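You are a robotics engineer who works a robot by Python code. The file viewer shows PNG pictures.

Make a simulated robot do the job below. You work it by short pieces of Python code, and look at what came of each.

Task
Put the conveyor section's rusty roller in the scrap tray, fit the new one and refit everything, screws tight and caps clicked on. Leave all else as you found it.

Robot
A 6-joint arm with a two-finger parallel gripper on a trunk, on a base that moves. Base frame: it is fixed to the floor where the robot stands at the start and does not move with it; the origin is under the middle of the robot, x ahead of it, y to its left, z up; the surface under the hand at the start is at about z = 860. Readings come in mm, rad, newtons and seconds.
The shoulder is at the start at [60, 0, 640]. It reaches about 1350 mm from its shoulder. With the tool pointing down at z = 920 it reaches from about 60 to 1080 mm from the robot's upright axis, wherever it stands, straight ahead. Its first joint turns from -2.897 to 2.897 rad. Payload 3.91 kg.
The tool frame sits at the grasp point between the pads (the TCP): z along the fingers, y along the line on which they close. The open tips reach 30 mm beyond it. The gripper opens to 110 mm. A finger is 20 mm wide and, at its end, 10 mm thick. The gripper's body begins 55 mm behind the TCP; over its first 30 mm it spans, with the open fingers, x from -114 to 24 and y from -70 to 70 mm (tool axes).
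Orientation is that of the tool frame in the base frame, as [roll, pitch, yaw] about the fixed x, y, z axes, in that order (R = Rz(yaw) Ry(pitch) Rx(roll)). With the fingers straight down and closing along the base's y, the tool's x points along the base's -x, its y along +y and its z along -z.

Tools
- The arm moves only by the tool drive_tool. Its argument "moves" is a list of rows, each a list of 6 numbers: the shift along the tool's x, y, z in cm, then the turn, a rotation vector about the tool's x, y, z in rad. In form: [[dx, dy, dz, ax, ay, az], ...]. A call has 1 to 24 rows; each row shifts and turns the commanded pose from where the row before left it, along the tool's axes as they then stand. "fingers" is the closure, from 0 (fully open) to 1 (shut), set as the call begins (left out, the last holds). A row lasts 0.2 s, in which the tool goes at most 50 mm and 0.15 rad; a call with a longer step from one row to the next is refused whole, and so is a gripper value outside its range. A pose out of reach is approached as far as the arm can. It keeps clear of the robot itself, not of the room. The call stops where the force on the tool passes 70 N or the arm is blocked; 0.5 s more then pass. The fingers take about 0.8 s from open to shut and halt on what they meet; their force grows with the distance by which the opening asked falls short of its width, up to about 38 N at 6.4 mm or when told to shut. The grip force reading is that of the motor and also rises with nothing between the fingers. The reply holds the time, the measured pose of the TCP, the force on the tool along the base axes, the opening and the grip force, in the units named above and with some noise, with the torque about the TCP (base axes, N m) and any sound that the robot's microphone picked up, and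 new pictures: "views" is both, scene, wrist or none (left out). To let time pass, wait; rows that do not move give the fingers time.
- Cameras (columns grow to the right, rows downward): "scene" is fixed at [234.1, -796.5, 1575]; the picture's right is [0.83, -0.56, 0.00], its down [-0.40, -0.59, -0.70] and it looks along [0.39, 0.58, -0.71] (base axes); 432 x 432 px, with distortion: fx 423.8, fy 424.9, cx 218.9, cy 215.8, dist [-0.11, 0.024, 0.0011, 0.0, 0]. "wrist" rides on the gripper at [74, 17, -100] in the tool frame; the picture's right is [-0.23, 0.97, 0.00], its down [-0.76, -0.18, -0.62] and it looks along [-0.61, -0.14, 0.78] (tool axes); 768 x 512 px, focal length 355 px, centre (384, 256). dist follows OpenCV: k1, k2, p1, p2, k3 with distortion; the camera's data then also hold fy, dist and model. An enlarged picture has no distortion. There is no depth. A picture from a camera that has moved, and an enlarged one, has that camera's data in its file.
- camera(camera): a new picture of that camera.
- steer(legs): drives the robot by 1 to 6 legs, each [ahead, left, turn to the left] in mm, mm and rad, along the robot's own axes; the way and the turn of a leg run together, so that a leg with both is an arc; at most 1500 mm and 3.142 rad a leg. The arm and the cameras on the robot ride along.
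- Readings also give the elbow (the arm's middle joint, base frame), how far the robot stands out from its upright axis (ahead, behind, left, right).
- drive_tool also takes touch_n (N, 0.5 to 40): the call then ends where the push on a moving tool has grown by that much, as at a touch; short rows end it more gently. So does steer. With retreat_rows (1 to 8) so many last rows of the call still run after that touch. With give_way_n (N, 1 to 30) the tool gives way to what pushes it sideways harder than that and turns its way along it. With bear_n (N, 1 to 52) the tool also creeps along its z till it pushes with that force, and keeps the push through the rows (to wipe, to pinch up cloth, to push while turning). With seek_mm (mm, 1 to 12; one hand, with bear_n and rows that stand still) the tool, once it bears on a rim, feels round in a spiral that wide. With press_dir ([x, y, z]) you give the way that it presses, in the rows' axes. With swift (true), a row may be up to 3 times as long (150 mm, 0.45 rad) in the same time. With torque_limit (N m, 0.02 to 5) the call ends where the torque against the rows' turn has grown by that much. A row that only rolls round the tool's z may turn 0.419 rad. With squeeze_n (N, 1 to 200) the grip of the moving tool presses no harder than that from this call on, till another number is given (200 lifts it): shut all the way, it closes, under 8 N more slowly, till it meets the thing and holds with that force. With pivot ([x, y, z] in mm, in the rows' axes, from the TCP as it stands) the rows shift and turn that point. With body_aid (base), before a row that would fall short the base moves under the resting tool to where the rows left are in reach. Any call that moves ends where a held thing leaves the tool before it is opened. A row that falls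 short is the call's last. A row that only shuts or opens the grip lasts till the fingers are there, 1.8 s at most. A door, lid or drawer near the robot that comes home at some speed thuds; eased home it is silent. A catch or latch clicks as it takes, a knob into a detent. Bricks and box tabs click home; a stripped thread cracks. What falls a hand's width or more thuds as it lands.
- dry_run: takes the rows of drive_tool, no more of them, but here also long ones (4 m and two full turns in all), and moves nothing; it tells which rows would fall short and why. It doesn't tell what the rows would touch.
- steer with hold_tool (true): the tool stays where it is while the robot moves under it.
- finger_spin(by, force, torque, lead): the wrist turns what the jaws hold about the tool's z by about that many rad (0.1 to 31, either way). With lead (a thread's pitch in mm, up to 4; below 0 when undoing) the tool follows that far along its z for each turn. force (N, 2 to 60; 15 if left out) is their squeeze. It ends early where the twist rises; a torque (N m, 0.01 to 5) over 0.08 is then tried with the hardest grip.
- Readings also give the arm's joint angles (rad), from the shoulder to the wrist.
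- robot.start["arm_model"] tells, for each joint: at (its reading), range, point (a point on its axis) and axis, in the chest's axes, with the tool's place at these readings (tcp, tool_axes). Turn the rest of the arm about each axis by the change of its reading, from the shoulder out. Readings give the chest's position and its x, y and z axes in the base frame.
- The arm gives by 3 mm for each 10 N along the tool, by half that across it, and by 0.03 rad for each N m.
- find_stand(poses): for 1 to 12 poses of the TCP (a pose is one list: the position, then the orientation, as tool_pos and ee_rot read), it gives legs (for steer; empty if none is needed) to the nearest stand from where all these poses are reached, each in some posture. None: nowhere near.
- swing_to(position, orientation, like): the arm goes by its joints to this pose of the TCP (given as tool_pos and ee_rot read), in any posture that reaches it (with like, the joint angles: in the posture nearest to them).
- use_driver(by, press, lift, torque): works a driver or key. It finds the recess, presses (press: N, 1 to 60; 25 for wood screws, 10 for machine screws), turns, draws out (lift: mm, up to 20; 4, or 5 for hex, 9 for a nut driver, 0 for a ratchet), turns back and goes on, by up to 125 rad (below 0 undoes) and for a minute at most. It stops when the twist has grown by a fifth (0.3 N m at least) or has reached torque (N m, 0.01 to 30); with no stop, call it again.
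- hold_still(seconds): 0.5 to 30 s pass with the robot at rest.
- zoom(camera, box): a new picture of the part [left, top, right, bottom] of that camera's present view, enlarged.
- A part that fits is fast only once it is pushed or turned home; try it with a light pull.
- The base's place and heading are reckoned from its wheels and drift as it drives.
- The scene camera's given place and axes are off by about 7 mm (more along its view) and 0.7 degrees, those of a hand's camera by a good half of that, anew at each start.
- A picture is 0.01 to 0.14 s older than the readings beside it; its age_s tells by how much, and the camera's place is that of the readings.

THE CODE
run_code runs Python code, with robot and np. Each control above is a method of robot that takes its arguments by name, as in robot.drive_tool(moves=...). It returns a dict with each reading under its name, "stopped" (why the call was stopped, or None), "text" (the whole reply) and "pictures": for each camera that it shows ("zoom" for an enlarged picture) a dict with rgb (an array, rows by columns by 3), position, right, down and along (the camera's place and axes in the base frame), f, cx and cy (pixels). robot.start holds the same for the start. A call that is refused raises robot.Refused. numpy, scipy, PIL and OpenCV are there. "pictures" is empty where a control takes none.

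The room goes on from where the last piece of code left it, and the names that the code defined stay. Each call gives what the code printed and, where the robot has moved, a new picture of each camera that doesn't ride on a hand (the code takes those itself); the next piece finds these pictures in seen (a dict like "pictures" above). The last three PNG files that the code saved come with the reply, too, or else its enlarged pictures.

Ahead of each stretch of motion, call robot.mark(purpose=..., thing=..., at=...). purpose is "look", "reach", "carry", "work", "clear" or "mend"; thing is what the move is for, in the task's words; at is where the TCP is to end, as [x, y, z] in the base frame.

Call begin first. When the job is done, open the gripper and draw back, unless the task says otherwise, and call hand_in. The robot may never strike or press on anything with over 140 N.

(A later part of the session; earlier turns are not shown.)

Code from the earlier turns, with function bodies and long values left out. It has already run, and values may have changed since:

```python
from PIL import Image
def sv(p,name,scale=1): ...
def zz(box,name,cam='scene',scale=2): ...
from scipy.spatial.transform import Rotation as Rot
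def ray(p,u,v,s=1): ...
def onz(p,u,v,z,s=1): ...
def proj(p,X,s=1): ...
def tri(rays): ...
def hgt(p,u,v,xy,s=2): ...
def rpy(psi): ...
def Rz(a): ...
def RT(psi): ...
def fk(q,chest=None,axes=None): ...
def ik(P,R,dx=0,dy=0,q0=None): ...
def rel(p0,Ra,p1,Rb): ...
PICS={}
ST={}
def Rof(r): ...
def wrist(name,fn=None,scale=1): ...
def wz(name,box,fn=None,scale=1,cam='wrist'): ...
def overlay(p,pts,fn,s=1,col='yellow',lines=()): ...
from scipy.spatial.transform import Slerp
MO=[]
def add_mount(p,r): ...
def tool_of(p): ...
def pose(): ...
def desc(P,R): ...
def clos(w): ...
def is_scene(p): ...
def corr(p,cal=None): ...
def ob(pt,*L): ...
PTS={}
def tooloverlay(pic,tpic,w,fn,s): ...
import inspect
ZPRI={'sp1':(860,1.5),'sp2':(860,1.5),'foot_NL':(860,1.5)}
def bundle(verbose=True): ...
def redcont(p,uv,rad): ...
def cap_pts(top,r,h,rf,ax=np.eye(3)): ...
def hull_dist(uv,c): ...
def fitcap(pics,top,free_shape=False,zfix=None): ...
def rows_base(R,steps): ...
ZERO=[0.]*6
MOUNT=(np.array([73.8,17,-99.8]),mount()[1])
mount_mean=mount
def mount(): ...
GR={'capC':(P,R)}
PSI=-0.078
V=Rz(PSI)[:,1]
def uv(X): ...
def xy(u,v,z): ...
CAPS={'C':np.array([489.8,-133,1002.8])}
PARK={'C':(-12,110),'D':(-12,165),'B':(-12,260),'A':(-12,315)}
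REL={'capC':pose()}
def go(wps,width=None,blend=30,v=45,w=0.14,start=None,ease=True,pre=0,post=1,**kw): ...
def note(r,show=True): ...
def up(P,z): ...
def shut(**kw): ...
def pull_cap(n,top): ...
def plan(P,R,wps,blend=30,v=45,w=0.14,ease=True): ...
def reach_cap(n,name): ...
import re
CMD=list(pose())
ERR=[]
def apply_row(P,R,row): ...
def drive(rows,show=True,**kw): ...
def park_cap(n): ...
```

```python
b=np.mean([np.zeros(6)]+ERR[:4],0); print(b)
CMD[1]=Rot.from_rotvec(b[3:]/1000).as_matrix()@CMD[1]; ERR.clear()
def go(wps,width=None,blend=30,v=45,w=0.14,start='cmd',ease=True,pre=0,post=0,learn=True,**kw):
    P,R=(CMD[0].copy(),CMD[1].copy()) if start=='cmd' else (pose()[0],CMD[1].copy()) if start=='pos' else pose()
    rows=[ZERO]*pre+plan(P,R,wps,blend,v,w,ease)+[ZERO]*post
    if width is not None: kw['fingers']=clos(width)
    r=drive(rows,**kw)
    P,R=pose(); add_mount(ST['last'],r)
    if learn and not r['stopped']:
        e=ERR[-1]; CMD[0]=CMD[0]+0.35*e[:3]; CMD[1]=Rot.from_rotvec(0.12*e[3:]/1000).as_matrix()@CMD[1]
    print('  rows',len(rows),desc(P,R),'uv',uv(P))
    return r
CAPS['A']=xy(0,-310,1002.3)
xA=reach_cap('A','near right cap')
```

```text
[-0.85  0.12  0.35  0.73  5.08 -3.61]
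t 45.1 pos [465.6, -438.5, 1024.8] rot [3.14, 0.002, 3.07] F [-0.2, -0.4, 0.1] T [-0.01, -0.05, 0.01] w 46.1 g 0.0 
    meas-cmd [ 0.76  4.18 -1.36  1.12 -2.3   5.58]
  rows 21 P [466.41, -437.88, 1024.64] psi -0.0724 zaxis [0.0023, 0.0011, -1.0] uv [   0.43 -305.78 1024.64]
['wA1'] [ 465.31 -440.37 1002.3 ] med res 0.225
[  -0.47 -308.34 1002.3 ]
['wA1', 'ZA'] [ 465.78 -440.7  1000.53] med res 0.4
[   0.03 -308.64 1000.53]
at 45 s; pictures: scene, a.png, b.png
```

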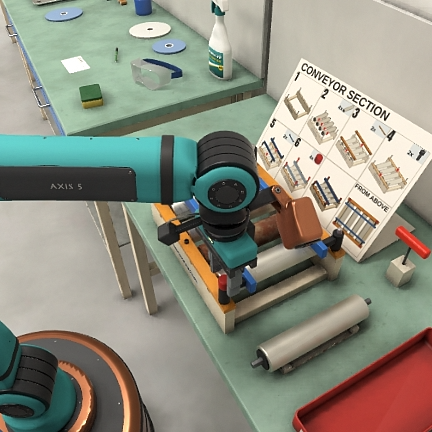

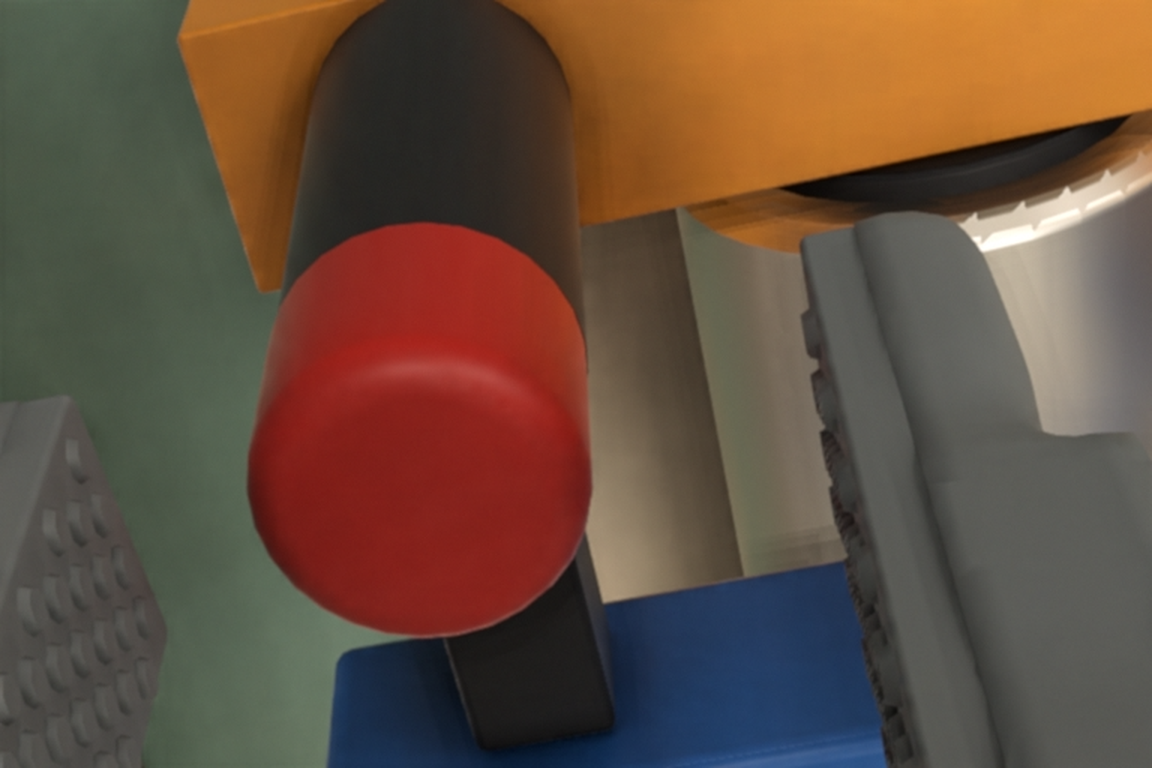

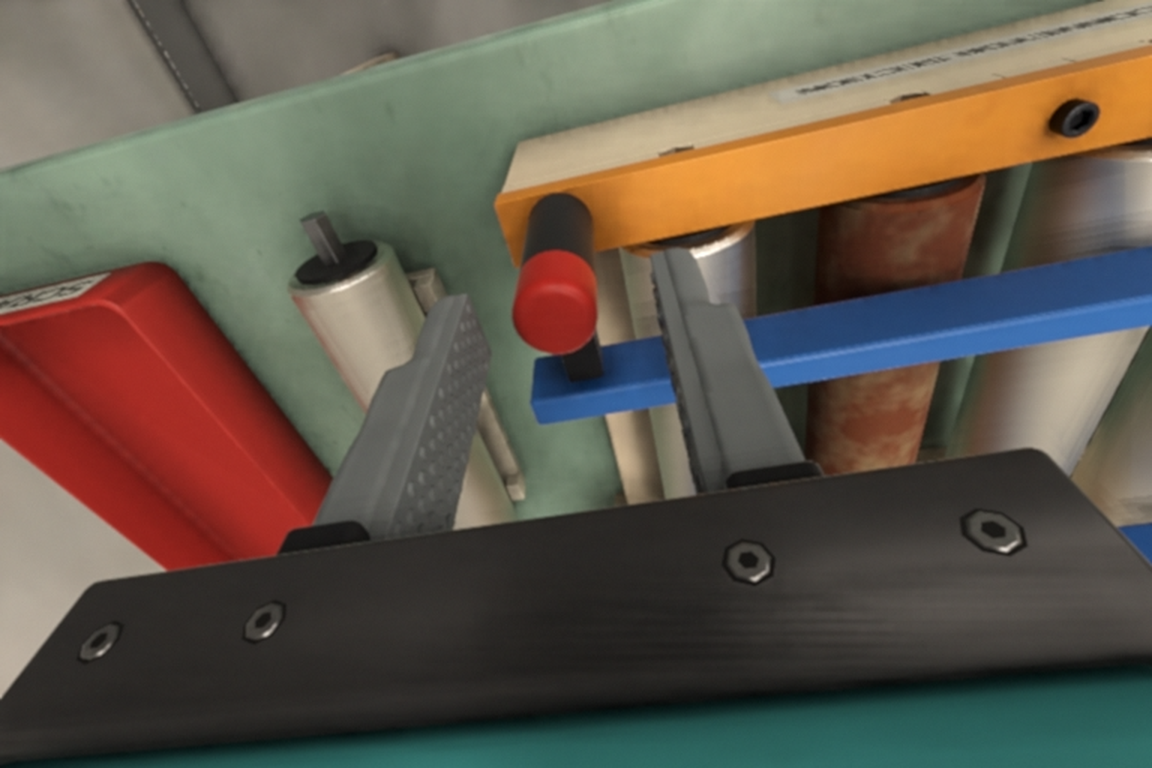

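```python
def settle_to(T,Rt=None,tol=0.8,tries=2,v=12):
    T=np.array(T,float)
    go([(T,Rt)],v=v,learn=False)
    for i in range(tries):
        P,R=pose(); e=T-P
        if np.linalg.norm(e[:2])<tol and abs(e[2])<2*tol: break
        drive(rows_base(CMD[1],[e*0.85])); CMD[0]=CMD[0]-e*0.85
        print('   trim',e,desc(*pose()))
def pull_cap(n,top):
    settle_to(up(top,1020),RT(PSI),tol=1.2,tries=1)
    r=shut(); GR['cap'+n]=pose()
    assert 19<r['gripper_width']<22.5
    wz('g'+n,[300,130,492,258])
    P,R=pose()
    robot.mark(purpose='work',thing='pull off cap',at=up(P,1046).tolist())
    r=drive(rows_base(R,[[0,0,4]]*4+[[0,0,5]]*2),touch_n=35)
    assert not r['stopped'] and r['gripper_width']>19
    wz('p'+n,[300,100,540,260]); 
CAPS['A']=np.array([465.5,-440.6,1001.5])
pull_cap('A',CAPS['A'])
sv(PICS['pA'],'a.png',1)
park_cap('A')
wz('rA',[200,100,560,340],'b.png',1)
```

```text
t 45.8 pos [465.8, -440.5, 1019.1] rot [3.14, 0.002, 3.07] F [-0.5, 0.4, -0.2] T [-0.01, 0.03, 0.02] w 46.1 g 0.1 
    meas-cmd [ 1.38  0.73 -0.03  1.5  -2.85  6.54]
  rows 1 P [466.88, -439.87, 1019.97] psi -0.0715 zaxis [0.0028, 0.0015, -1.0] uv [   1.06 -307.73 1019.97]
t 46.3 pos [465.0, -441.0, 1018.2] rot [3.14, 0.002, 3.07] F [-0.6, -0.1, -0.4] T [0.01, 0.01, 0.02] w 46.1 g 0.0 
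    meas-cmd [ 1.41  0.28 -0.72  0.76 -1.62  5.41]
   trim [-1.38 -0.73  0.03] P [465.73, -440.93, 1019.3] psi -0.0726 zaxis [0.0016, 0.0008, -1.0]
t 46.8 pos [465.0, -441.3, 1018.2] rot [3.139, -0.001, 3.067] F [-0.3, -0.8, 0.0] T [0.03, -0.04, -0.03] w 20.8 g 37.7 
   > mean force: [0.03, -0.75, 0.16]
    meas-cmd [ 0.34 -0.57 -0.81  1.89 -0.48  1.96]
  shut P [465.84, -441.17, 1019.19] psi -0.0760 zaxis [0.0005, 0.0019, -1.0] uv [   0.13 -309.1  1019.19]
t 48.5 pos [464.9, -441.5, 1045.6] rot [3.139, 0.001, 3.067] F [0.1, -0.3, 0.3] T [-0.02, -0.02, 0.01] w 20.8 g 38.2 
   > heard: pop
    meas-cmd [-0.7   0.05 -0.02  2.02 -1.7   4.13]
t 53.6 pos [501.1, 182.5, 896.6] rot [3.141, 0.001, 3.067] F [-0.1, 0.1, -0.2] T [0.0, -0.05, 0.0] w 20.8 g 38.2 
    meas-cmd [-0.88  0.17 -2.29  0.45 -0.23  5.52]
  rows 21 P [501.5, 182.14, 897.31] psi -0.0725 zaxis [0.0002, 0.0004, -1.0] uv [-12.89 315.1  897.31]
t 55.4 pos [499.8, 180.6, 891.6] rot [3.141, -0.001, 3.067] F [0.0, 0.1, 2.5] T [0.04, -0.01, -0.01] w 20.8 g 38.1 STOP
   > stopped in row 7: the force on the tool changed by as much as was asked; the commanded pose now lies on the row's line, as far along as the tool got
    meas-cmd [-1.83 -2.1   0.    1.98 -0.91  3.82]
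P [500.25, 179.93, 892.72] psi -0.0735 zaxis [0.0009, 0.002, -1.0] [-13.97 312.79 892.72]
at 55 s; pictures: scene, a.png, b.png
```

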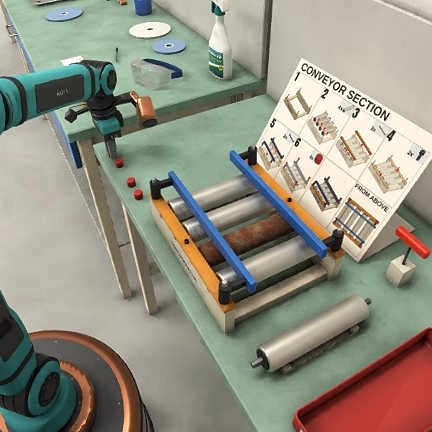

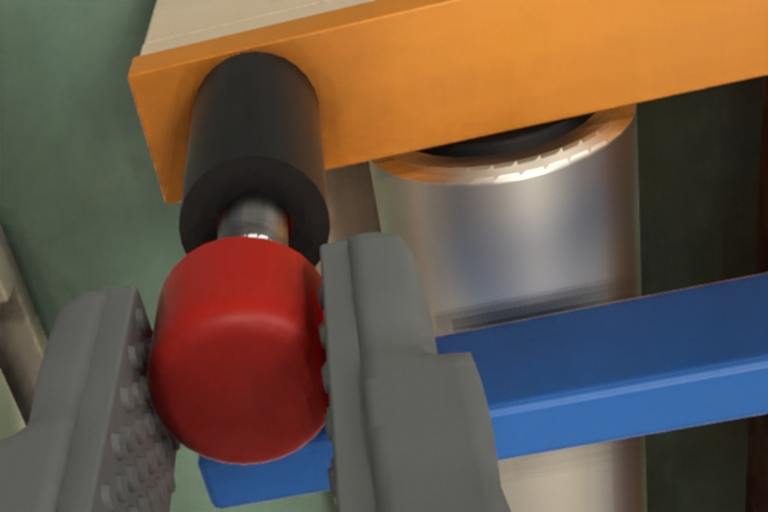

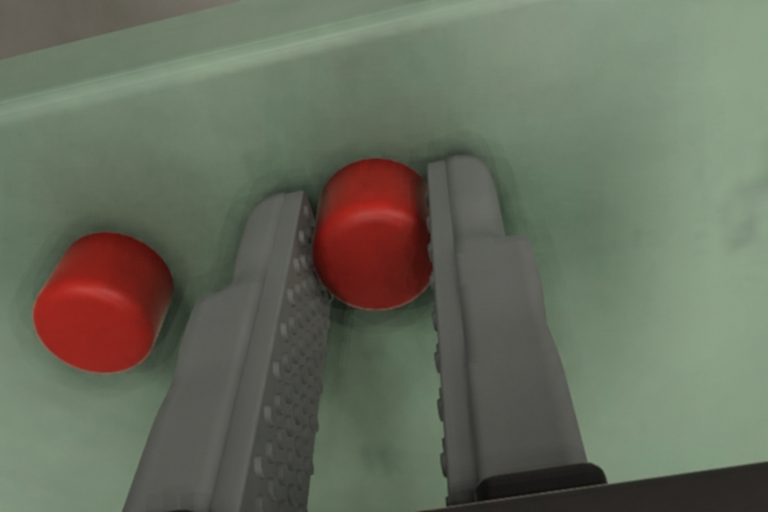

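```python
ob('screwN',('wA1f',1076,119,1.5,1.5))
ob('screwF',('wD1f',180,321,1.5,1.5),('wB1f',1076,127,1.5,1.5),('ZD',724,744,2))
ob('barN_RO',('wA1',181,41,1.5),('ZA',352,668,2),('pA',130,75,1))
ob('barN_RI',('wA1',261,292,1.5),('ZA',491,603,2),('pA',167,203,1))
ob('barF_RI',('wB1',216,66,1.5),('ZB',492,553,2),('pB',129,78,1))
ob('barF_RO',('wB1',291,313,1.5),('ZB',602,499,2),('pB',165,209,1))
ob('barF_LO',('wD1',753,215,1.5),('w1D',518,241,1),('pD',569,224,1.5))
ob('barN_LI',('w2C',639,442,1.5),('w3C',732,233,1.5),('w5C',571,223,1.5))
ob('barN_LO',('w5C',533,25,1.5))
ob('card',('w1',641,391,1.5,1.2),('wD1f',793,223,1.5,1.2),('pD',1043,170,1.5))
ob('sp1',('w5C',1138,444,1.5,3),('s5F',684,551,2))
ob('rN_R_bot_in',('wA1',340,655,1.5,4),('ZA',664,456,2,4))
ob('rN_R_top_out',('wA1f',540,424,1.5,2),('ZA',734,327,2,4))
ob('rF_R_top_out',('wB1f',451,157,1.5,2),('ZB',392,455,2,4))
ob('rF_R_top_in',('wB1f',437,113,1.5,2),('ZB',337,482,2,4))
ob('rF_R_bot_in',('wB1f',459,88,1.5,2),('ZB',318,579,2,4))
ob('railF_Ltop_out',('wD1f',614,113,1.5,2))
ob('rF_L_top_in',('wD1f',607,62,1.5,2),('ZD',81,236,2,4),('w1D',440,128,1,5))
ob('rF_L_bot_in',('w1D',446,64,1,4),('ZD',83,327,2,4))
ob('rN_L_bot_out',('w3C',797,612,1.5,4),('ZC',406,338,2,8))
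ZPRI.clear(); ZPRI.update({'sp1':(859,1.5),'sp2':(859,1.5),'foot_NL':(859,1.5)})
bundle(False)
for n in sorted(PTS): print(n,uv(PTS[n]))
for n,L in dict(C=['w2C','s2F','w3C'],D=['wD1','w1D','ZD'],B=['wB1','ZB'],A=['wA1','ZA']).items():
    x=fitcap(L,CAPS[n]); print(n,uv(x),'grip',uv(GR['cap'+n][0]))
print(np.mean([m[0] for m in MO],0),Rot.from_matrix(mount_mean()[1].T@MOUNT[1]).as_rotvec()*1000,len(MO))
```

```text
{'w': array([ 4.18, -1.42,  8.18, -0.06, -7.4 , -2.91]), 's': array([ -7.19,   0.05,  -2.95,   7.02, -11.17,   1.34])} {'g': array([ 9.73,  0.83, 30.09])} [0.35 0.47 0.7  2.45 2.14 1.41 2.26 2.19 1.21 2.37 2.49 1.84 0.13 0.2  0.47]
  res barF_RI pB [1.52 3.44]
  res barF_RO pB [1.72 1.39]
  res rN_L_bot_out ZC [-1.19  1.94]
rms 0.5950498854797067
armC_top [ 39.86  -5.1  978.31]
armC_top2 [ 40.23   6.12 976.85]
barF_LO [261.8   19.67 942.26]
barF_RI [ 237.59 -329.6   941.64]
barF_RO [ 260.82 -329.87  942.3 ]
barN_LI [ 11.99  20.33 941.67]
barN_LO [-11.73  20.37 942.24]
barN_RI [  11.42 -328.39  940.31]
barN_RO [ -12.15 -328.14  940.44]
capC [  -0.44    0.67 1002.82]
capD [ 250.05    0.53 1001.29]
card [300.64  95.36 866.79]
foot_NL [-10.04  20.15 859.17]
rF_L_bot_in [199.1   19.28 957.42]
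rF_L_top_in [198.49  20.06 980.47]
rF_R_bot_in [ 198.43 -327.93  956.32]
rF_R_top_in [ 198.46 -328.51  981.18]
rF_R_top_out [ 208.44 -328.79  982.18]
rN_L_bot_out [ 38.    20.12 962.87]
rN_R_bot_in [  40.74 -328.12  956.82]
rN_R_top_out [  51.68 -327.68  980.87]
railF_Ltop_out [208.87  19.51 982.69]
screwF [ 249.59 -154.9   947.06]
screwN [  -0.69 -153.95  947.53]
sp1 [109.52 114.25 859.7 ]
sp2 [136.2  157.25 859.62]
['w2C', 's2F', 'w3C'] [ 489.52 -132.51 1002.9 ] med res 0.239
C [  -0.32    0.47 1002.9 ] grip [  -1.46    0.63 1021.24]
['wD1', 'w1D', 'ZD'] [ 738.9  -152.46 1002.45] med res 0.192
D [ 249.86    0.01 1002.45] grip [ 251.46    0.31 1019.17]
['wB1', 'ZB'] [ 714.46 -461.02 1002.03] med res 0.263
B [ 249.54 -309.52 1002.03] grip [ 248.94 -309.88 1020.1 ]
['wA1', 'ZA'] [ 465.29 -440.04 1001.02] med res 0.341
A [  -0.51 -308.02 1001.02] grip [   0.13 -309.1  1019.19]
[  73.3    16.74 -100.07] [ 0.06 -0.96 -0.22] 20
at 55 s; pictures: none, as the robot has not moved
```

```python
PS2=PSI+np.pi/2
P,R=pose()
T=xy(46,-154.3,998)
robot.mark(purpose='reach',thing='near guide rail',at=T.tolist())
r=go([(up(P,960),RT(PSI)),(xy(20,60,1075),RT(PSI+0.9)),(up(T,1060),RT(PS2)),(up(T,1008),None,22)],width=34,pre=1,blend=50)
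wrist('r1f','a.png',1.5)
wz('r1',[300,100,540,260],'b.png',1.5)
wz('r1s',[130,130,310,310],'c.png',2,cam='scene')
```

```text
t 60.9 pos [522.0, -290.0, 1009.2] rot [-3.141, 0.004, -1.649] F [0.5, -1.1, 0.2] T [-0.02, -0.01, -0.04] w 33.8 g 0.1 
    meas-cmd [-2.73  0.19  2.58  3.65 -0.64 -1.93]
  rows 20 P [520.9, -290.23, 1010.58] psi 1.4909 zaxis [0.0006, 0.0037, -1.0] uv [  43.26 -154.33 1010.58]
at 61 s; pictures: scene, a.png, b.png, c.png
```

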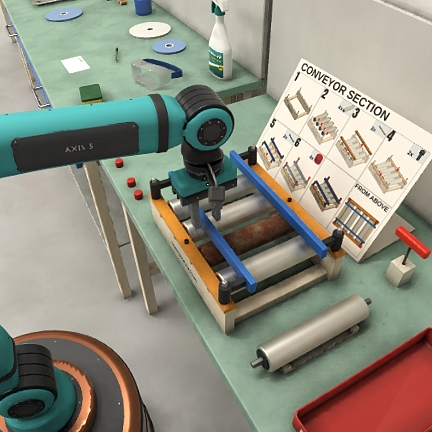

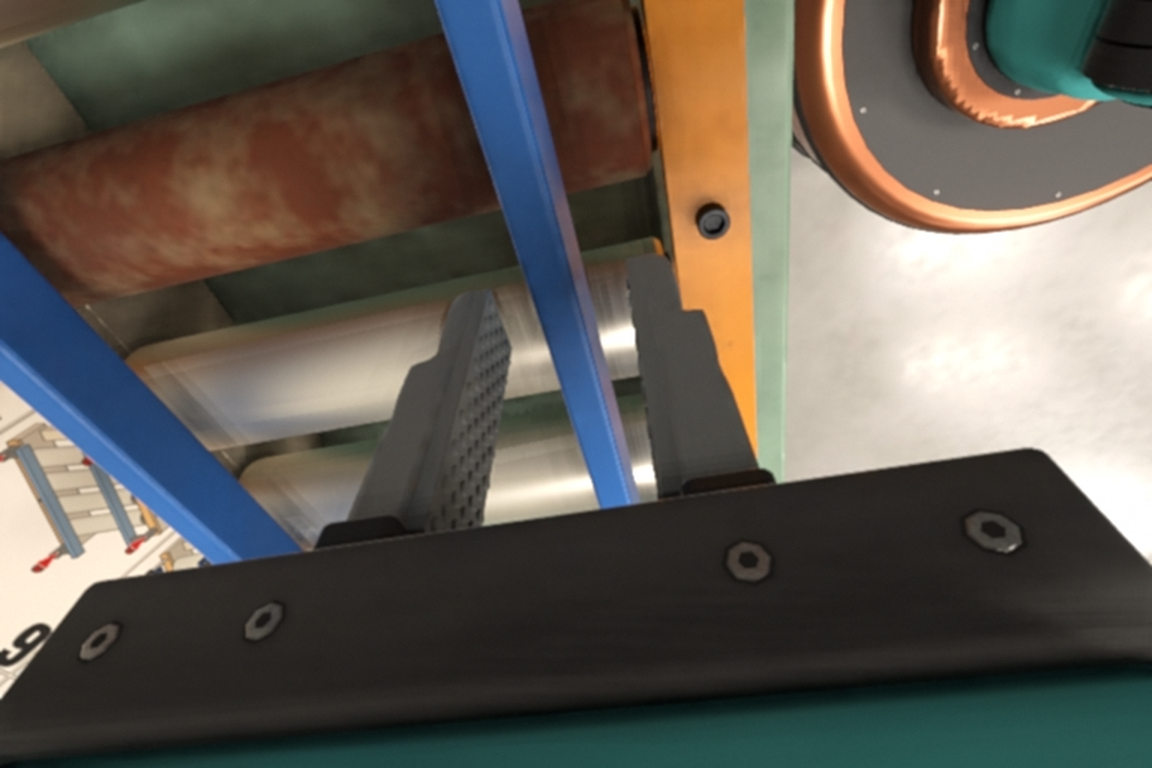

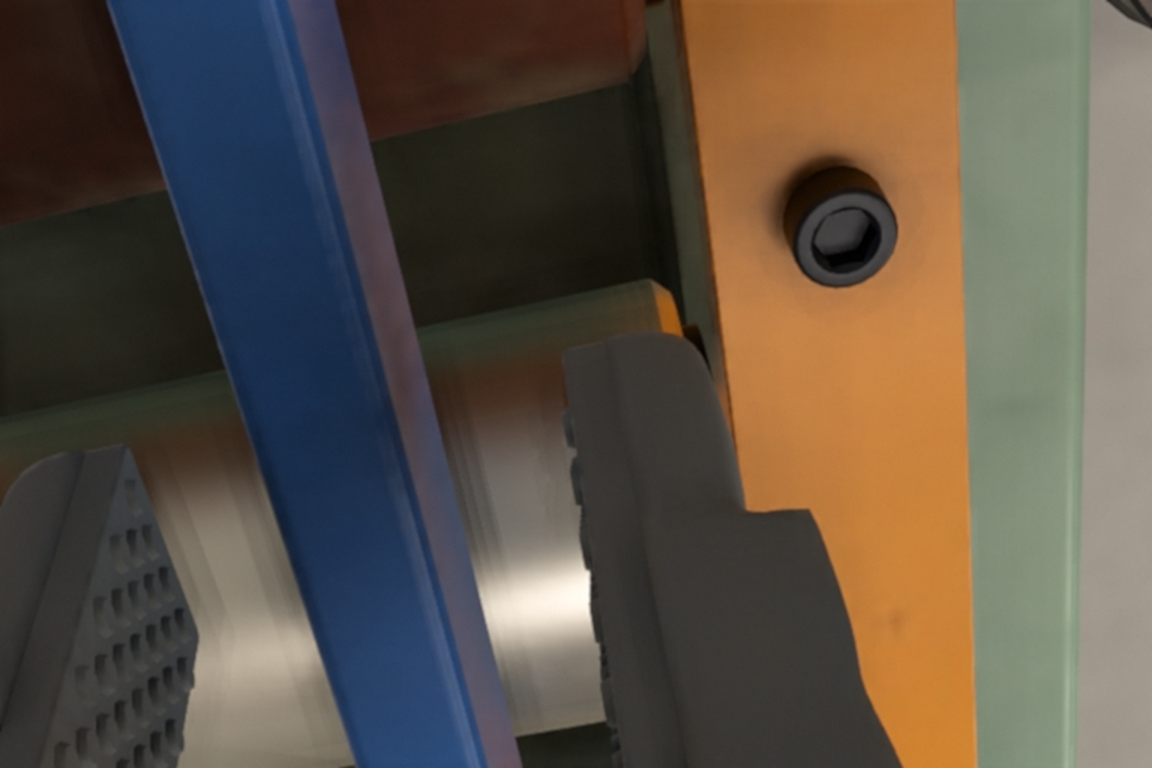

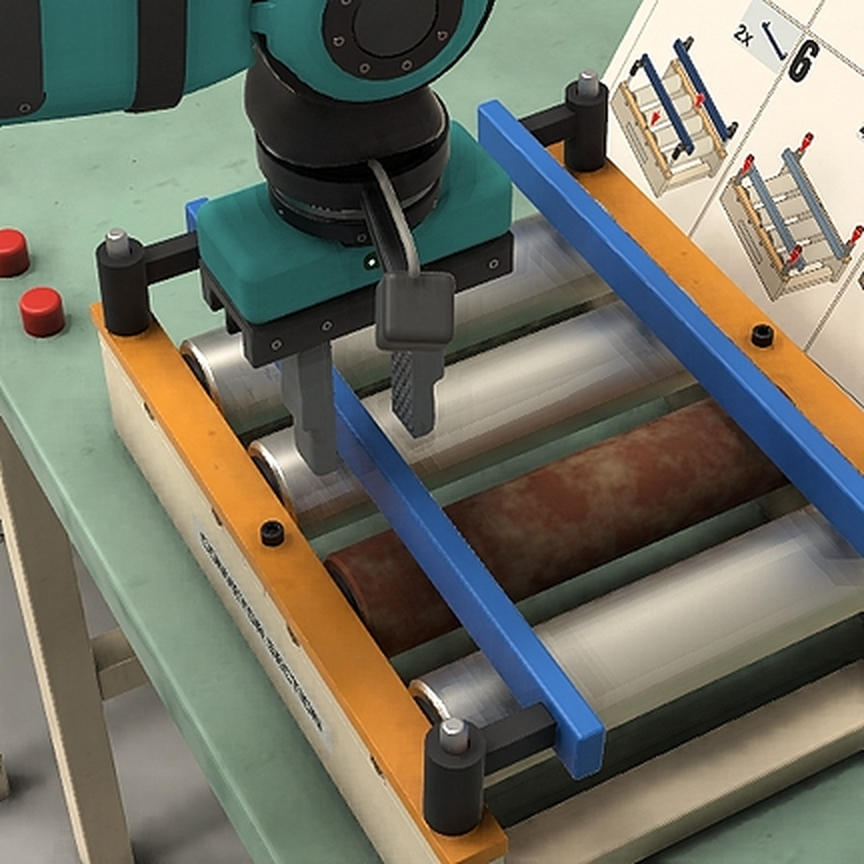

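```python
print('screw from this view',uv(onz(corr(PICS['r1']),845,238,947.5,1.5)))
ob('screwN',('r1',845,238,1.5,2))
bundle(False); print(uv(PTS['screwN']))
c=corr(PICS['r1'])
print('rail top edges',[uv(onz(c,*q,982,1.5)) for q in [(111,0),(355,767),(290,0),(482,767)]],'bottom',[uv(onz(c,*q,957,1.5)) for q in [(337,0),(519,767)]])
print('bar edges',[uv(onz(c,*q,941.8,1.5)) for q in [(680,0),(735,450),(957,0),(976,767)]])
c=corr(PICS['r1f'])
print('rail top edge',[uv(onz(c,*q,982,1.5)) for q in [(435,0),(601,508)]])
```

```text
screw from this view [  -1.65 -153.05  947.5 ]
{'w': array([ 4.18, -1.21,  7.5 ,  1.3 , -7.53, -3.36]), 's': array([ -7.31,  -0.88,  -3.42,   6.16, -11.55,   1.61])} {'g': array([ 9.82,  1.04, 30.17])} [0.31 0.46 0.63 2.36 1.76 1.29 2.28 2.14 1.18 2.33 2.49 1.81 0.13 0.18 0.47]
  res barF_RI pB [1.52 3.45]
  res barF_RO pB [1.72 1.4 ]
  res rN_L_bot_out ZC [-1.17  1.88]
  res [-10.  -22.9  30. ] w2F [-0.38  1.8 ]
rms 0.61083514863362
[  -1.41 -153.87  948.34]
rail top edges [array([  50.65, -196.96,  982.  ]), array([  51.2, -128.3,  982. ]), array([  38.86, -194.19,  982.  ]), array([  39.81, -125.68,  982.  ])] bottom [array([  38.42, -187.21,  957.  ]), array([  39.3 , -104.56,  957.  ])]
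bar edges [array([  10.05, -176.36,  941.8 ]), array([  10.37, -129.83,  941.8 ]), array([ -14.09, -170.68,  941.8 ]), array([-13.33, -79.68, 941.8 ])]
rail top edge [array([  50.74, -224.04,  982.  ]), array([ 50.73, -71.71, 982.  ])]
at 61 s; pictures: none, as the robot has not moved
```

```python
T=xy(45.3,-154,998)
settle_to(T,RT(PS2),tol=1.0,tries=1)
r=drive([ZERO]*3,fingers=1.0); GR['railN']=pose(); print(desc(*GR['railN']),uv(GR['railN'][0]))
wrist('gRNf'); wz('gRN',[300,100,540,260],'a.png',1.5)
wz('gRNsA',[195,255,267,327],cam='scene'); wz('gRNsC',[135,150,207,222],cam='scene');
```

```text
t 61.8 pos [521.9, -291.7, 998.4] rot [-3.141, 0.004, -1.649] F [0.4, 0.2, 0.3] T [0.01, -0.01, 0.03] w 33.8 g 0.1 
    meas-cmd [-1.31 -1.04  1.03  4.04 -1.66 -2.59]
  rows 3 P [521.65, -291.11, 999.03] psi 1.4902 zaxis [0.0017, 0.004, -1.0] uv [  44.07 -155.14  999.03]
t 62.5 pos [523.7, -290.4, 996.1] rot [-3.141, 0.004, -1.649] F [0.1, -1.1, -0.1] T [0.02, -0.03, 0.01] w 33.8 g 0.1 
    meas-cmd [-1.23 -0.31 -0.75  4.83 -0.96 -0.65]
   trim [ 1.31  1.04 -1.03] P [522.84, -289.48, 996.37] psi 1.4921 zaxis [0.001, 0.0048, -1.0]
t 63.5 pos [523.7, -289.3, 996.1] rot [3.14, 0.004, -1.652] F [-1.7, 0.3, 1.7] T [0.04, 0.12, -0.01] w 11.4 g 38.2 
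   > mean force: [-1.77, -0.43, 0.95]
    meas-cmd [ 1.3   0.44 -1.46  4.44  3.83 -0.65]
P [524.26, -289.62, 996.54] psi 1.4921 zaxis [-0.0038, 0.0044, -1.0] [  46.56 -153.46  996.54]
at 64 s; pictures: scene, a.png
```

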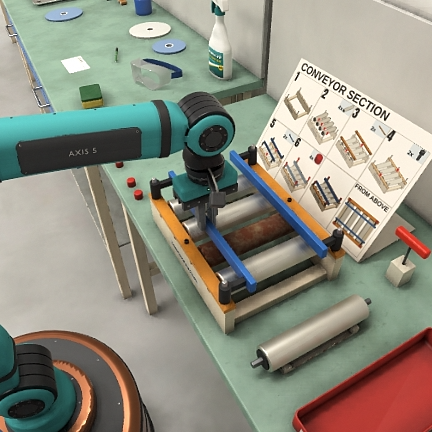

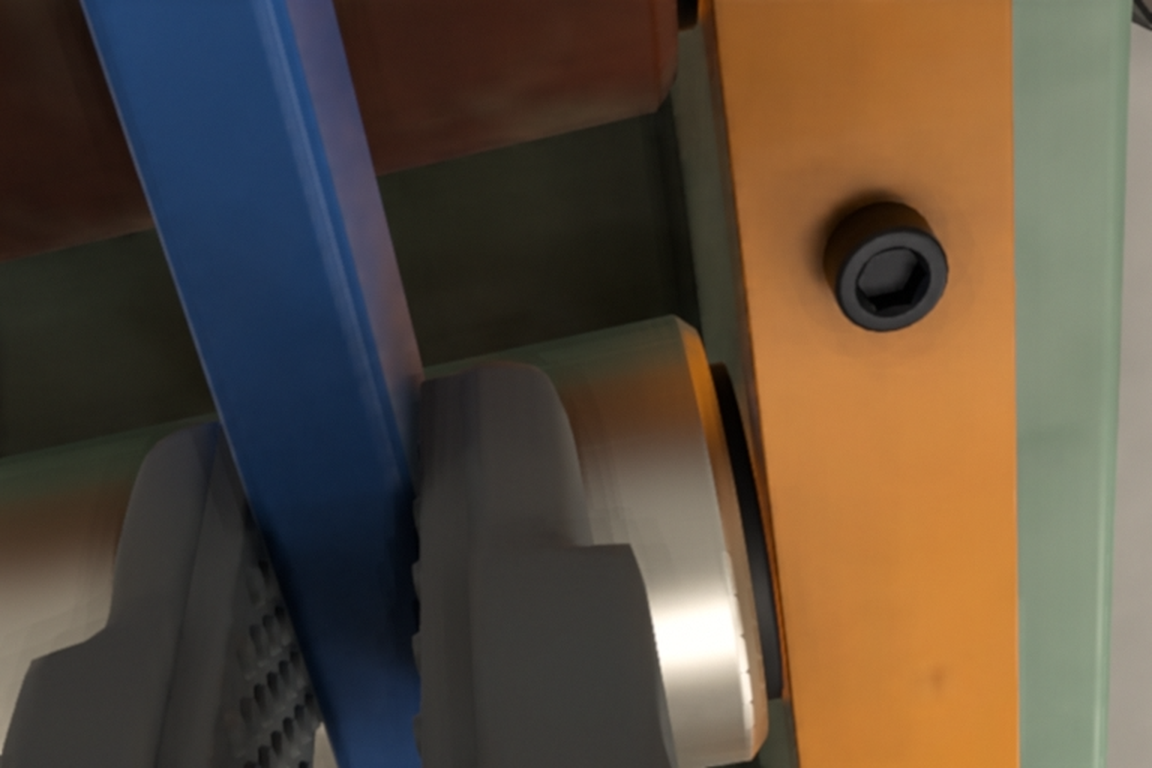

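```python
P,R=pose()
robot.mark(purpose='work',thing='lift near guide rail off its pins',at=up(P,1058).tolist())
r=drive(rows_base(CMD[1],[[0,0,5]]*12),touch_n=15)
HOV={'railN':pose()}; print(desc(*HOV['railN']),uv(HOV['railN'][0]))
wz('hRNsA',[190,235,262,307],'a.png',2,cam='scene'); wz('hRNsC',[125,135,197,207],'b.png',2,cam='scene'); wz('hRN',[300,100,540,260]); wrist('hRNf','c.png',1.5);
```

```text
t 66.4 pos [522.1, -290.0, 1056.3] rot [-3.14, 0.004, -1.649] F [0.0, 0.4, -1.5] T [0.02, 0.01, -0.02] w 11.3 g 37.7 
    meas-cmd [ 1.02 -0.04 -1.13  3.78  0.03 -1.17]
P [523.98, -290.1, 1056.87] psi 1.4916 zaxis [-0.0, 0.0038, -1.0] [  46.32 -153.96 1056.87]
at 66 s; pictures: scene, a.png, b.png, c.png
```

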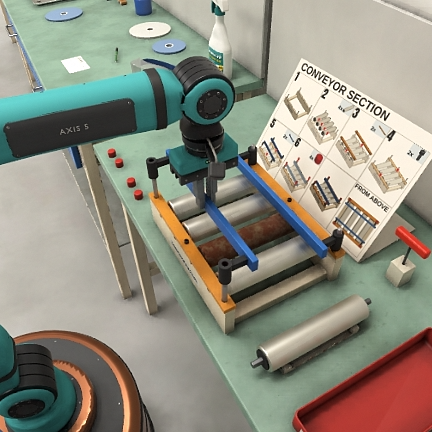

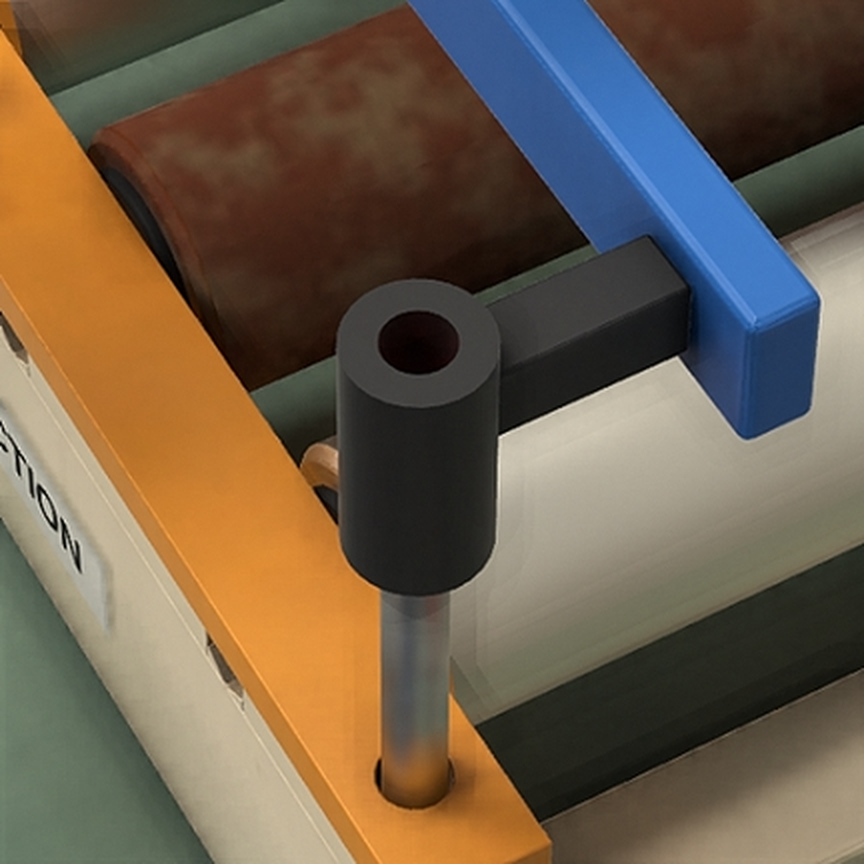

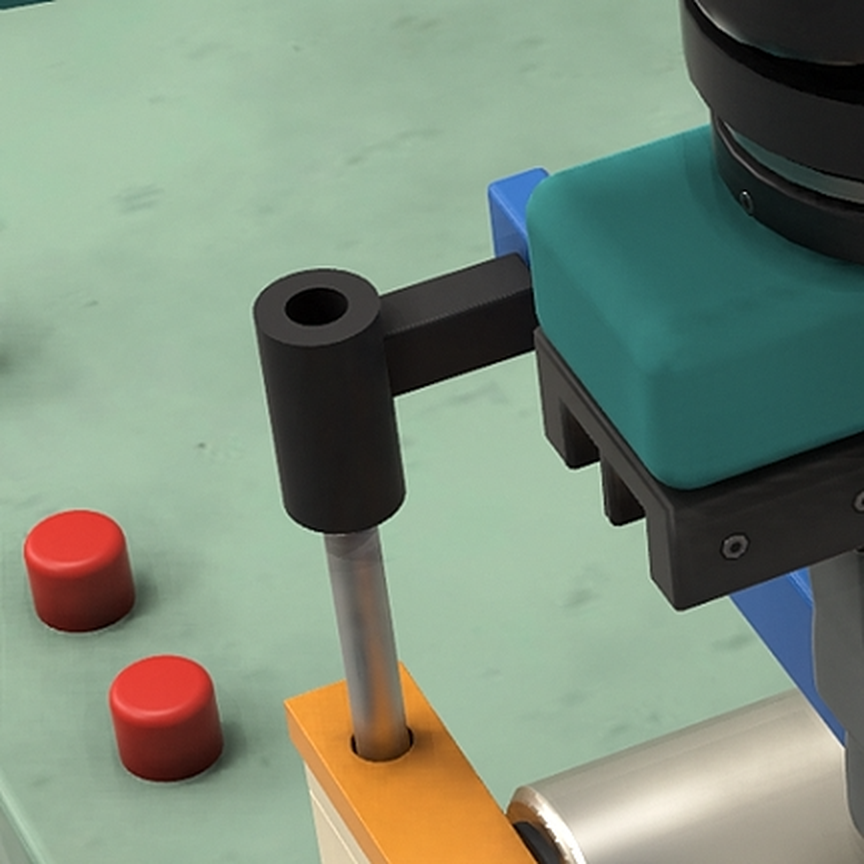

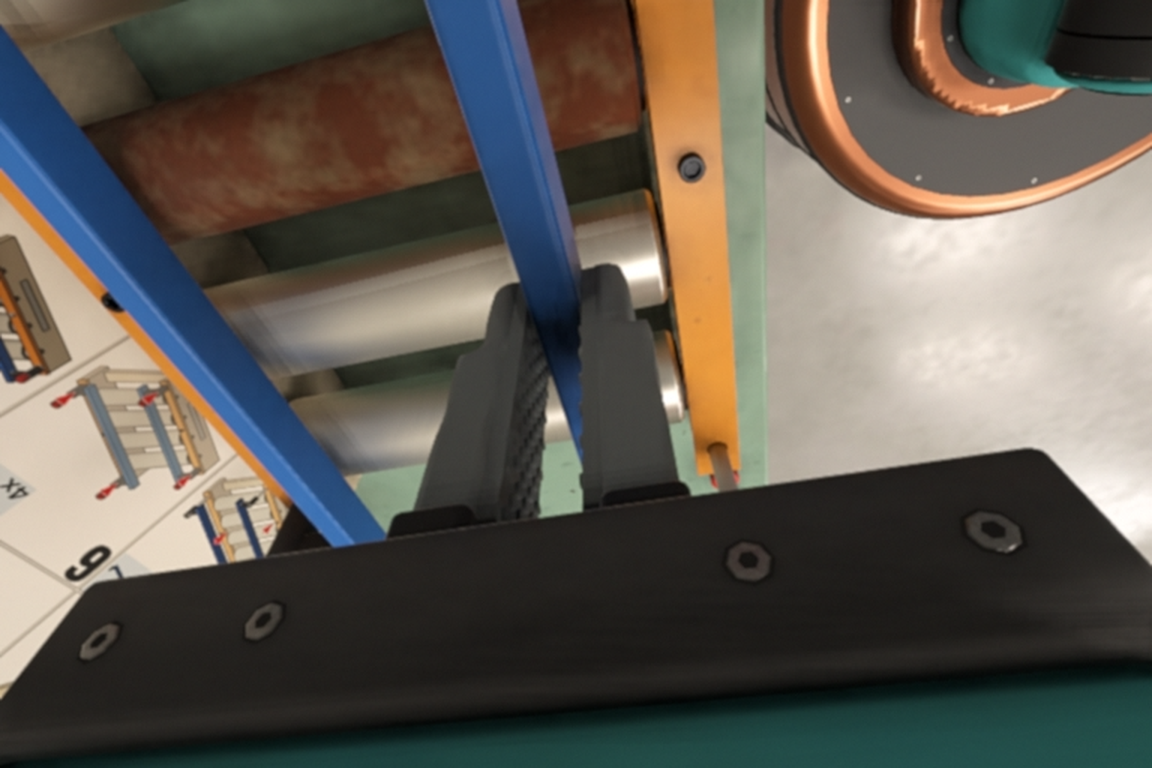

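```python
def RTILT(th,psi=None): return Rot.from_rotvec(V*th).as_matrix()@RT(PS2 if psi is None else psi)
TH=np.radians(20.5)
P,R=pose()
T=xy(284,211,897.6)
robot.mark(purpose='carry',thing='near guide rail to the table',at=T.tolist())
r=go([(up(P,1085),RT(PS2)),(up(T,1085),RTILT(TH*0.8)),(up(T,907),RTILT(TH),35)],blend=28,v=40)
wz('kRNs',[130,60,300,230],'a.png',2,cam='scene')
r=drive(rows_base(CMD[1],[[0,0,-1.5]]*12),touch_n=3)
REL['railN']=pose(); print(desc(*REL['railN']),uv(REL['railN'][0]))
wrist('relRNf','b.png',1.5);
```

```text
t 71.3 pos [790.1, 53.8, 907.3] rot [2.787, 0.0, -1.646] F [0.7, 0.2, -1.1] T [0.01, 0.03, -0.02] w 11.3 g 38.1 
    meas-cmd [ 1.13 -1.31 -0.53 -1.07 -1.21  2.58]
  rows 19 P [790.51, 53.92, 906.47] psi 1.4954 zaxis [-0.3481, 0.0254, -0.9371] uv [285.23 209.78 906.47]
t 73.4 pos [789.6, 54.8, 899.2] rot [2.786, 0.003, -1.646] F [0.8, -0.5, -1.2] T [0.12, -0.05, 0.0] w 11.3 g 37.9 STOP
   > stopped in row 8: the force on the tool changed by as much as was asked; the commanded pose now lies on the row's line, as far along as the tool got
    meas-cmd [-1.51 -0.13  0.    4.45  0.52  3.48]
P [788.26, 54.64, 899.4] psi 1.4966 zaxis [-0.3496, 0.03, -0.9364] [282.93 210.32 899.4 ]
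at 73 s; pictures: scene, a.png, b.png
```

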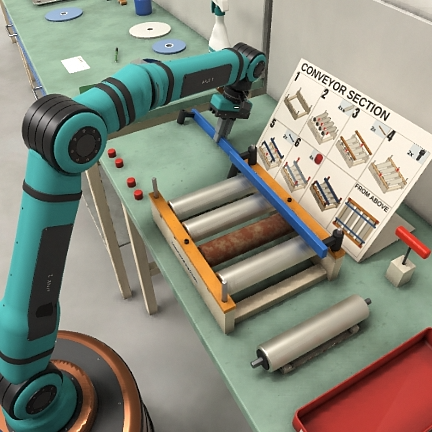

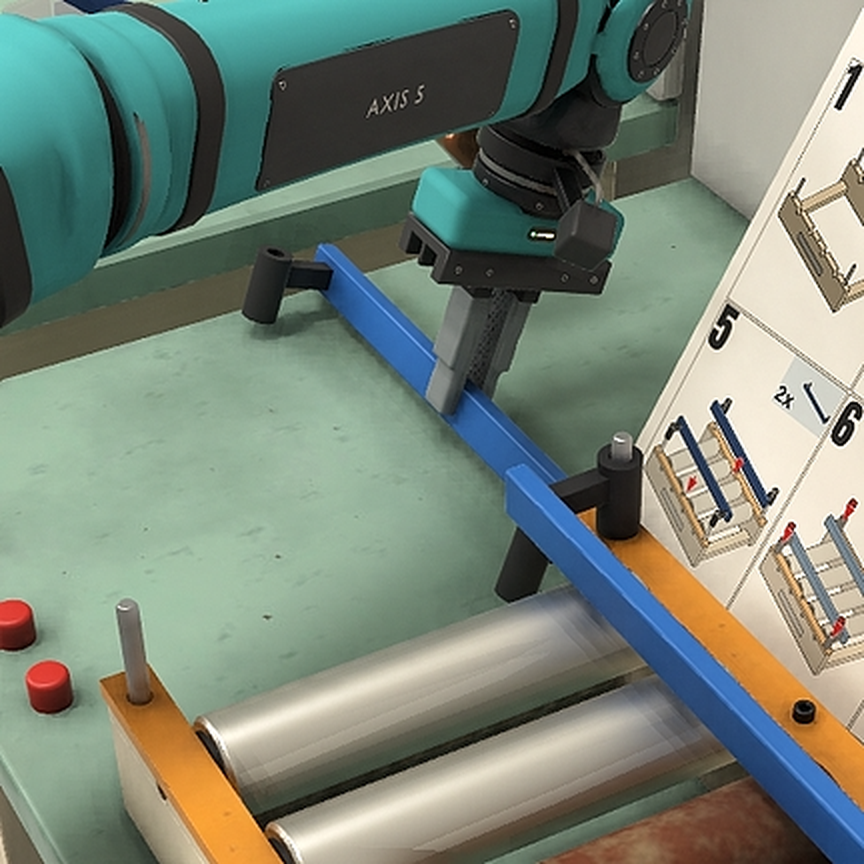

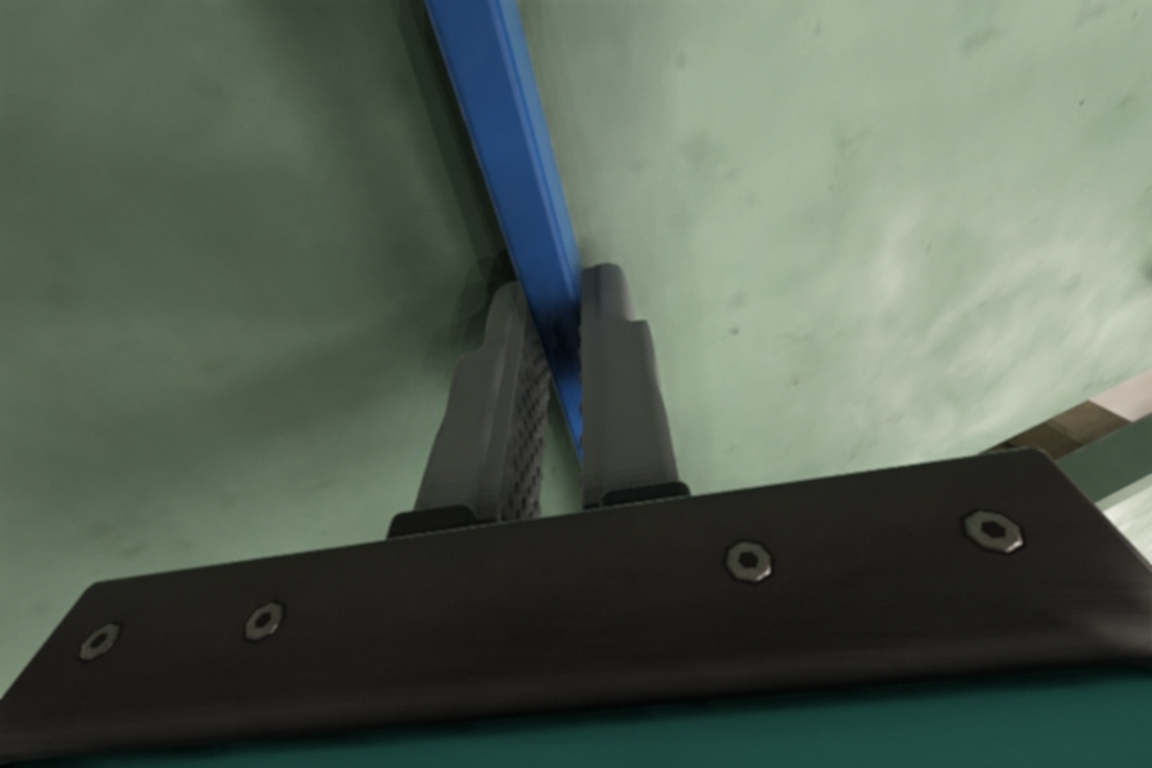

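```python
r=drive(rows_base(CMD[1],[[0,0,-1.5]])+[ZERO])
REL['railN']=pose(); print(desc(*REL['railN']),uv(REL['railN'][0]))
wz('relRN0',[165,90,237,162],cam='scene'); wz('relRN0w',[260,0,500,160])
robot.mark(purpose='clear',thing='near guide rail',at=(REL['railN'][0]-REL['railN'][1][:,2]*40).tolist())
r=drive([ZERO]*2,fingers=clos(22))
print(desc(*pose()))
wz('relRN1',[165,90,237,162],cam='scene'); wz('relRN1w',[260,0,500,160])
def pair(a,b,fn,s=1):
    A=PICS[a]['rgb'];B=PICS[b]['rgb']
    im=Image.fromarray(np.hstack([A,B]).astype(np.uint8)); im.resize((int(im.width*s),int(im.height*s)),Image.LANCZOS).save(fn)
def anag(a,b,fn,s=2):
    A=PICS[a]['rgb'].mean(2);B=PICS[b]['rgb'].mean(2)
    im=Image.fromarray(np.dstack([A,B,B]).astype(np.uint8)); im.resize((int(im.width*s),int(im.height*s)),Image.LANCZOS).save(fn)
anag('relRN0','relRN1','a.png'); pair('relRN0w','relRN1w','b.png')
```

```text
t 73.9 pos [788.5, 54.1, 897.9] rot [2.783, 0.002, -1.645] F [1.0, -0.1, 1.4] T [0.5, 0.05, -0.11] w 11.3 g 38.2 
    meas-cmd [-0.32  0.48  1.02  3.37  0.57  2.17]
P [789.45, 55.25, 898.92] psi 1.4953 zaxis [-0.3496, 0.0295, -0.9364] [284.07 211.02 898.92]
t 74.6 pos [789.1, 54.7, 896.6] rot [2.782, 0.002, -1.645] F [0.2, -1.0, 0.2] T [-0.01, 0.02, -0.01] w 22.5 g 0.0 
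   > mean force: [0.1, -0.29, 0.29]
    meas-cmd [-0.99  1.16 -0.68  1.31  4.37  3.34]
P [788.79, 55.93, 897.21] psi 1.4964 zaxis [-0.3532, 0.0271, -0.9352]
at 75 s; pictures: scene, a.png, b.png
```

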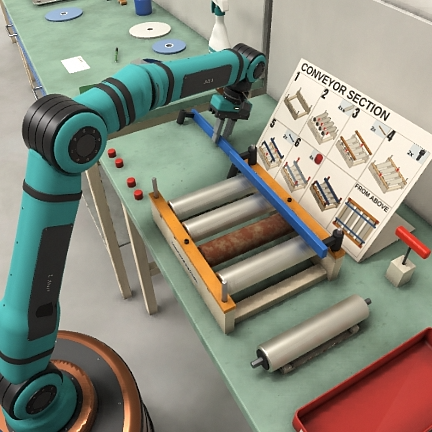

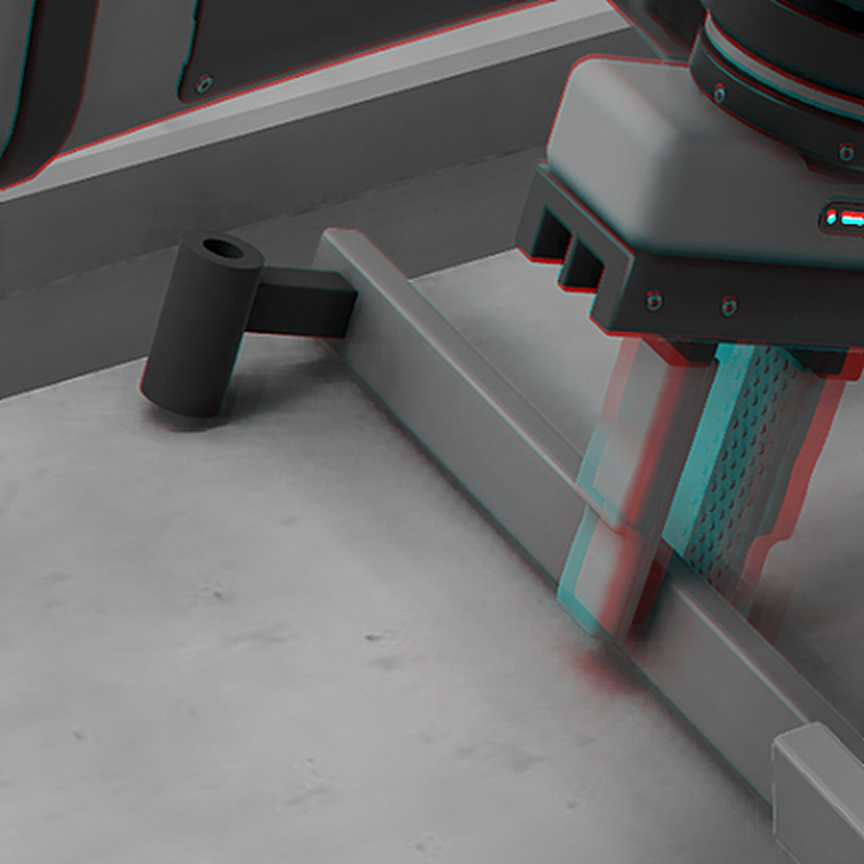

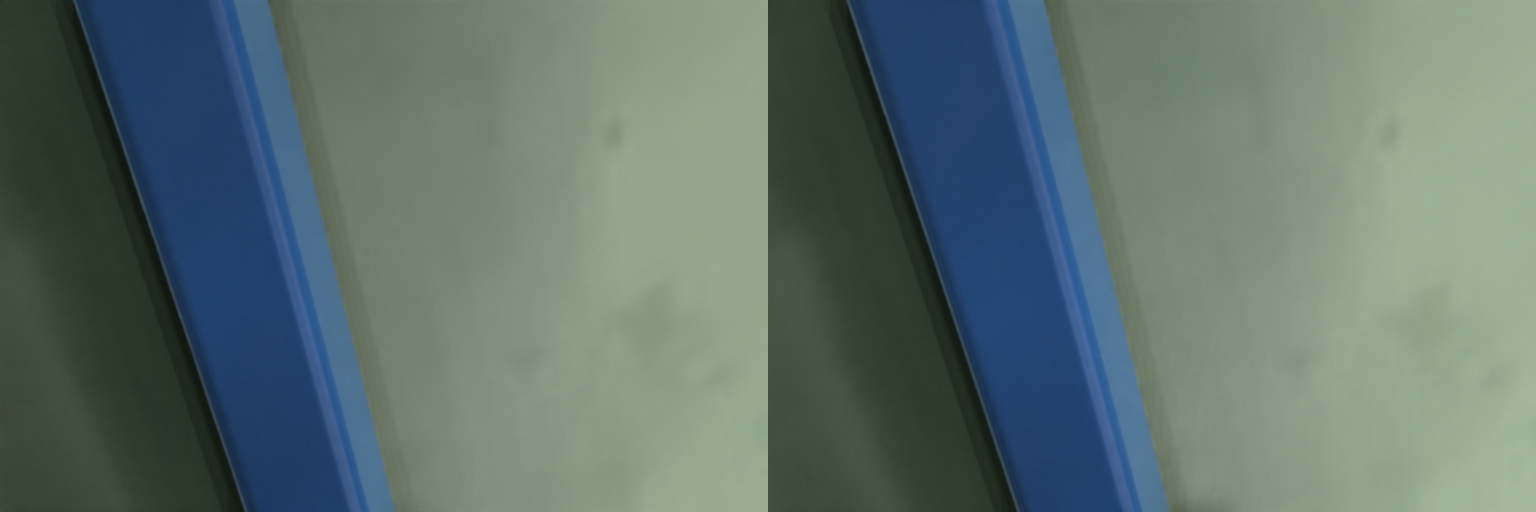

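```python
P,R=pose()
T=xy(203.7,-154.5,997)
robot.mark(purpose='reach',thing='far guide rail',at=T.tolist())
r=go([(P-R[:,2]*45,RTILT(TH),30),(xy(250,130,1060),RTILT(TH*.3)),(up(T,1060),RT(PS2)),(up(T,1017),None,22)],width=28,blend=40)
wrist('r2f','a.png',1.5)
wz('r2',[240,100,480,260],'b.png',1.5)
```

```text
t 79.0 pos [681.4, -302.1, 1017.4] rot [-3.139, 0.001, -1.648] F [0.7, -0.5, -0.4] T [-0.01, 0.0, -0.02] w 28.3 g 0.0 
    meas-cmd [ 1.79 -0.17 -1.51  1.87  1.99 -0.4 ]
  rows 16 P [682.63, -303.07, 1015.49] psi 1.4924 zaxis [-0.002, 0.0019, -1.0] uv [ 205.5  -154.53 1015.49]
at 79 s; pictures: scene, a.png, b.png
```

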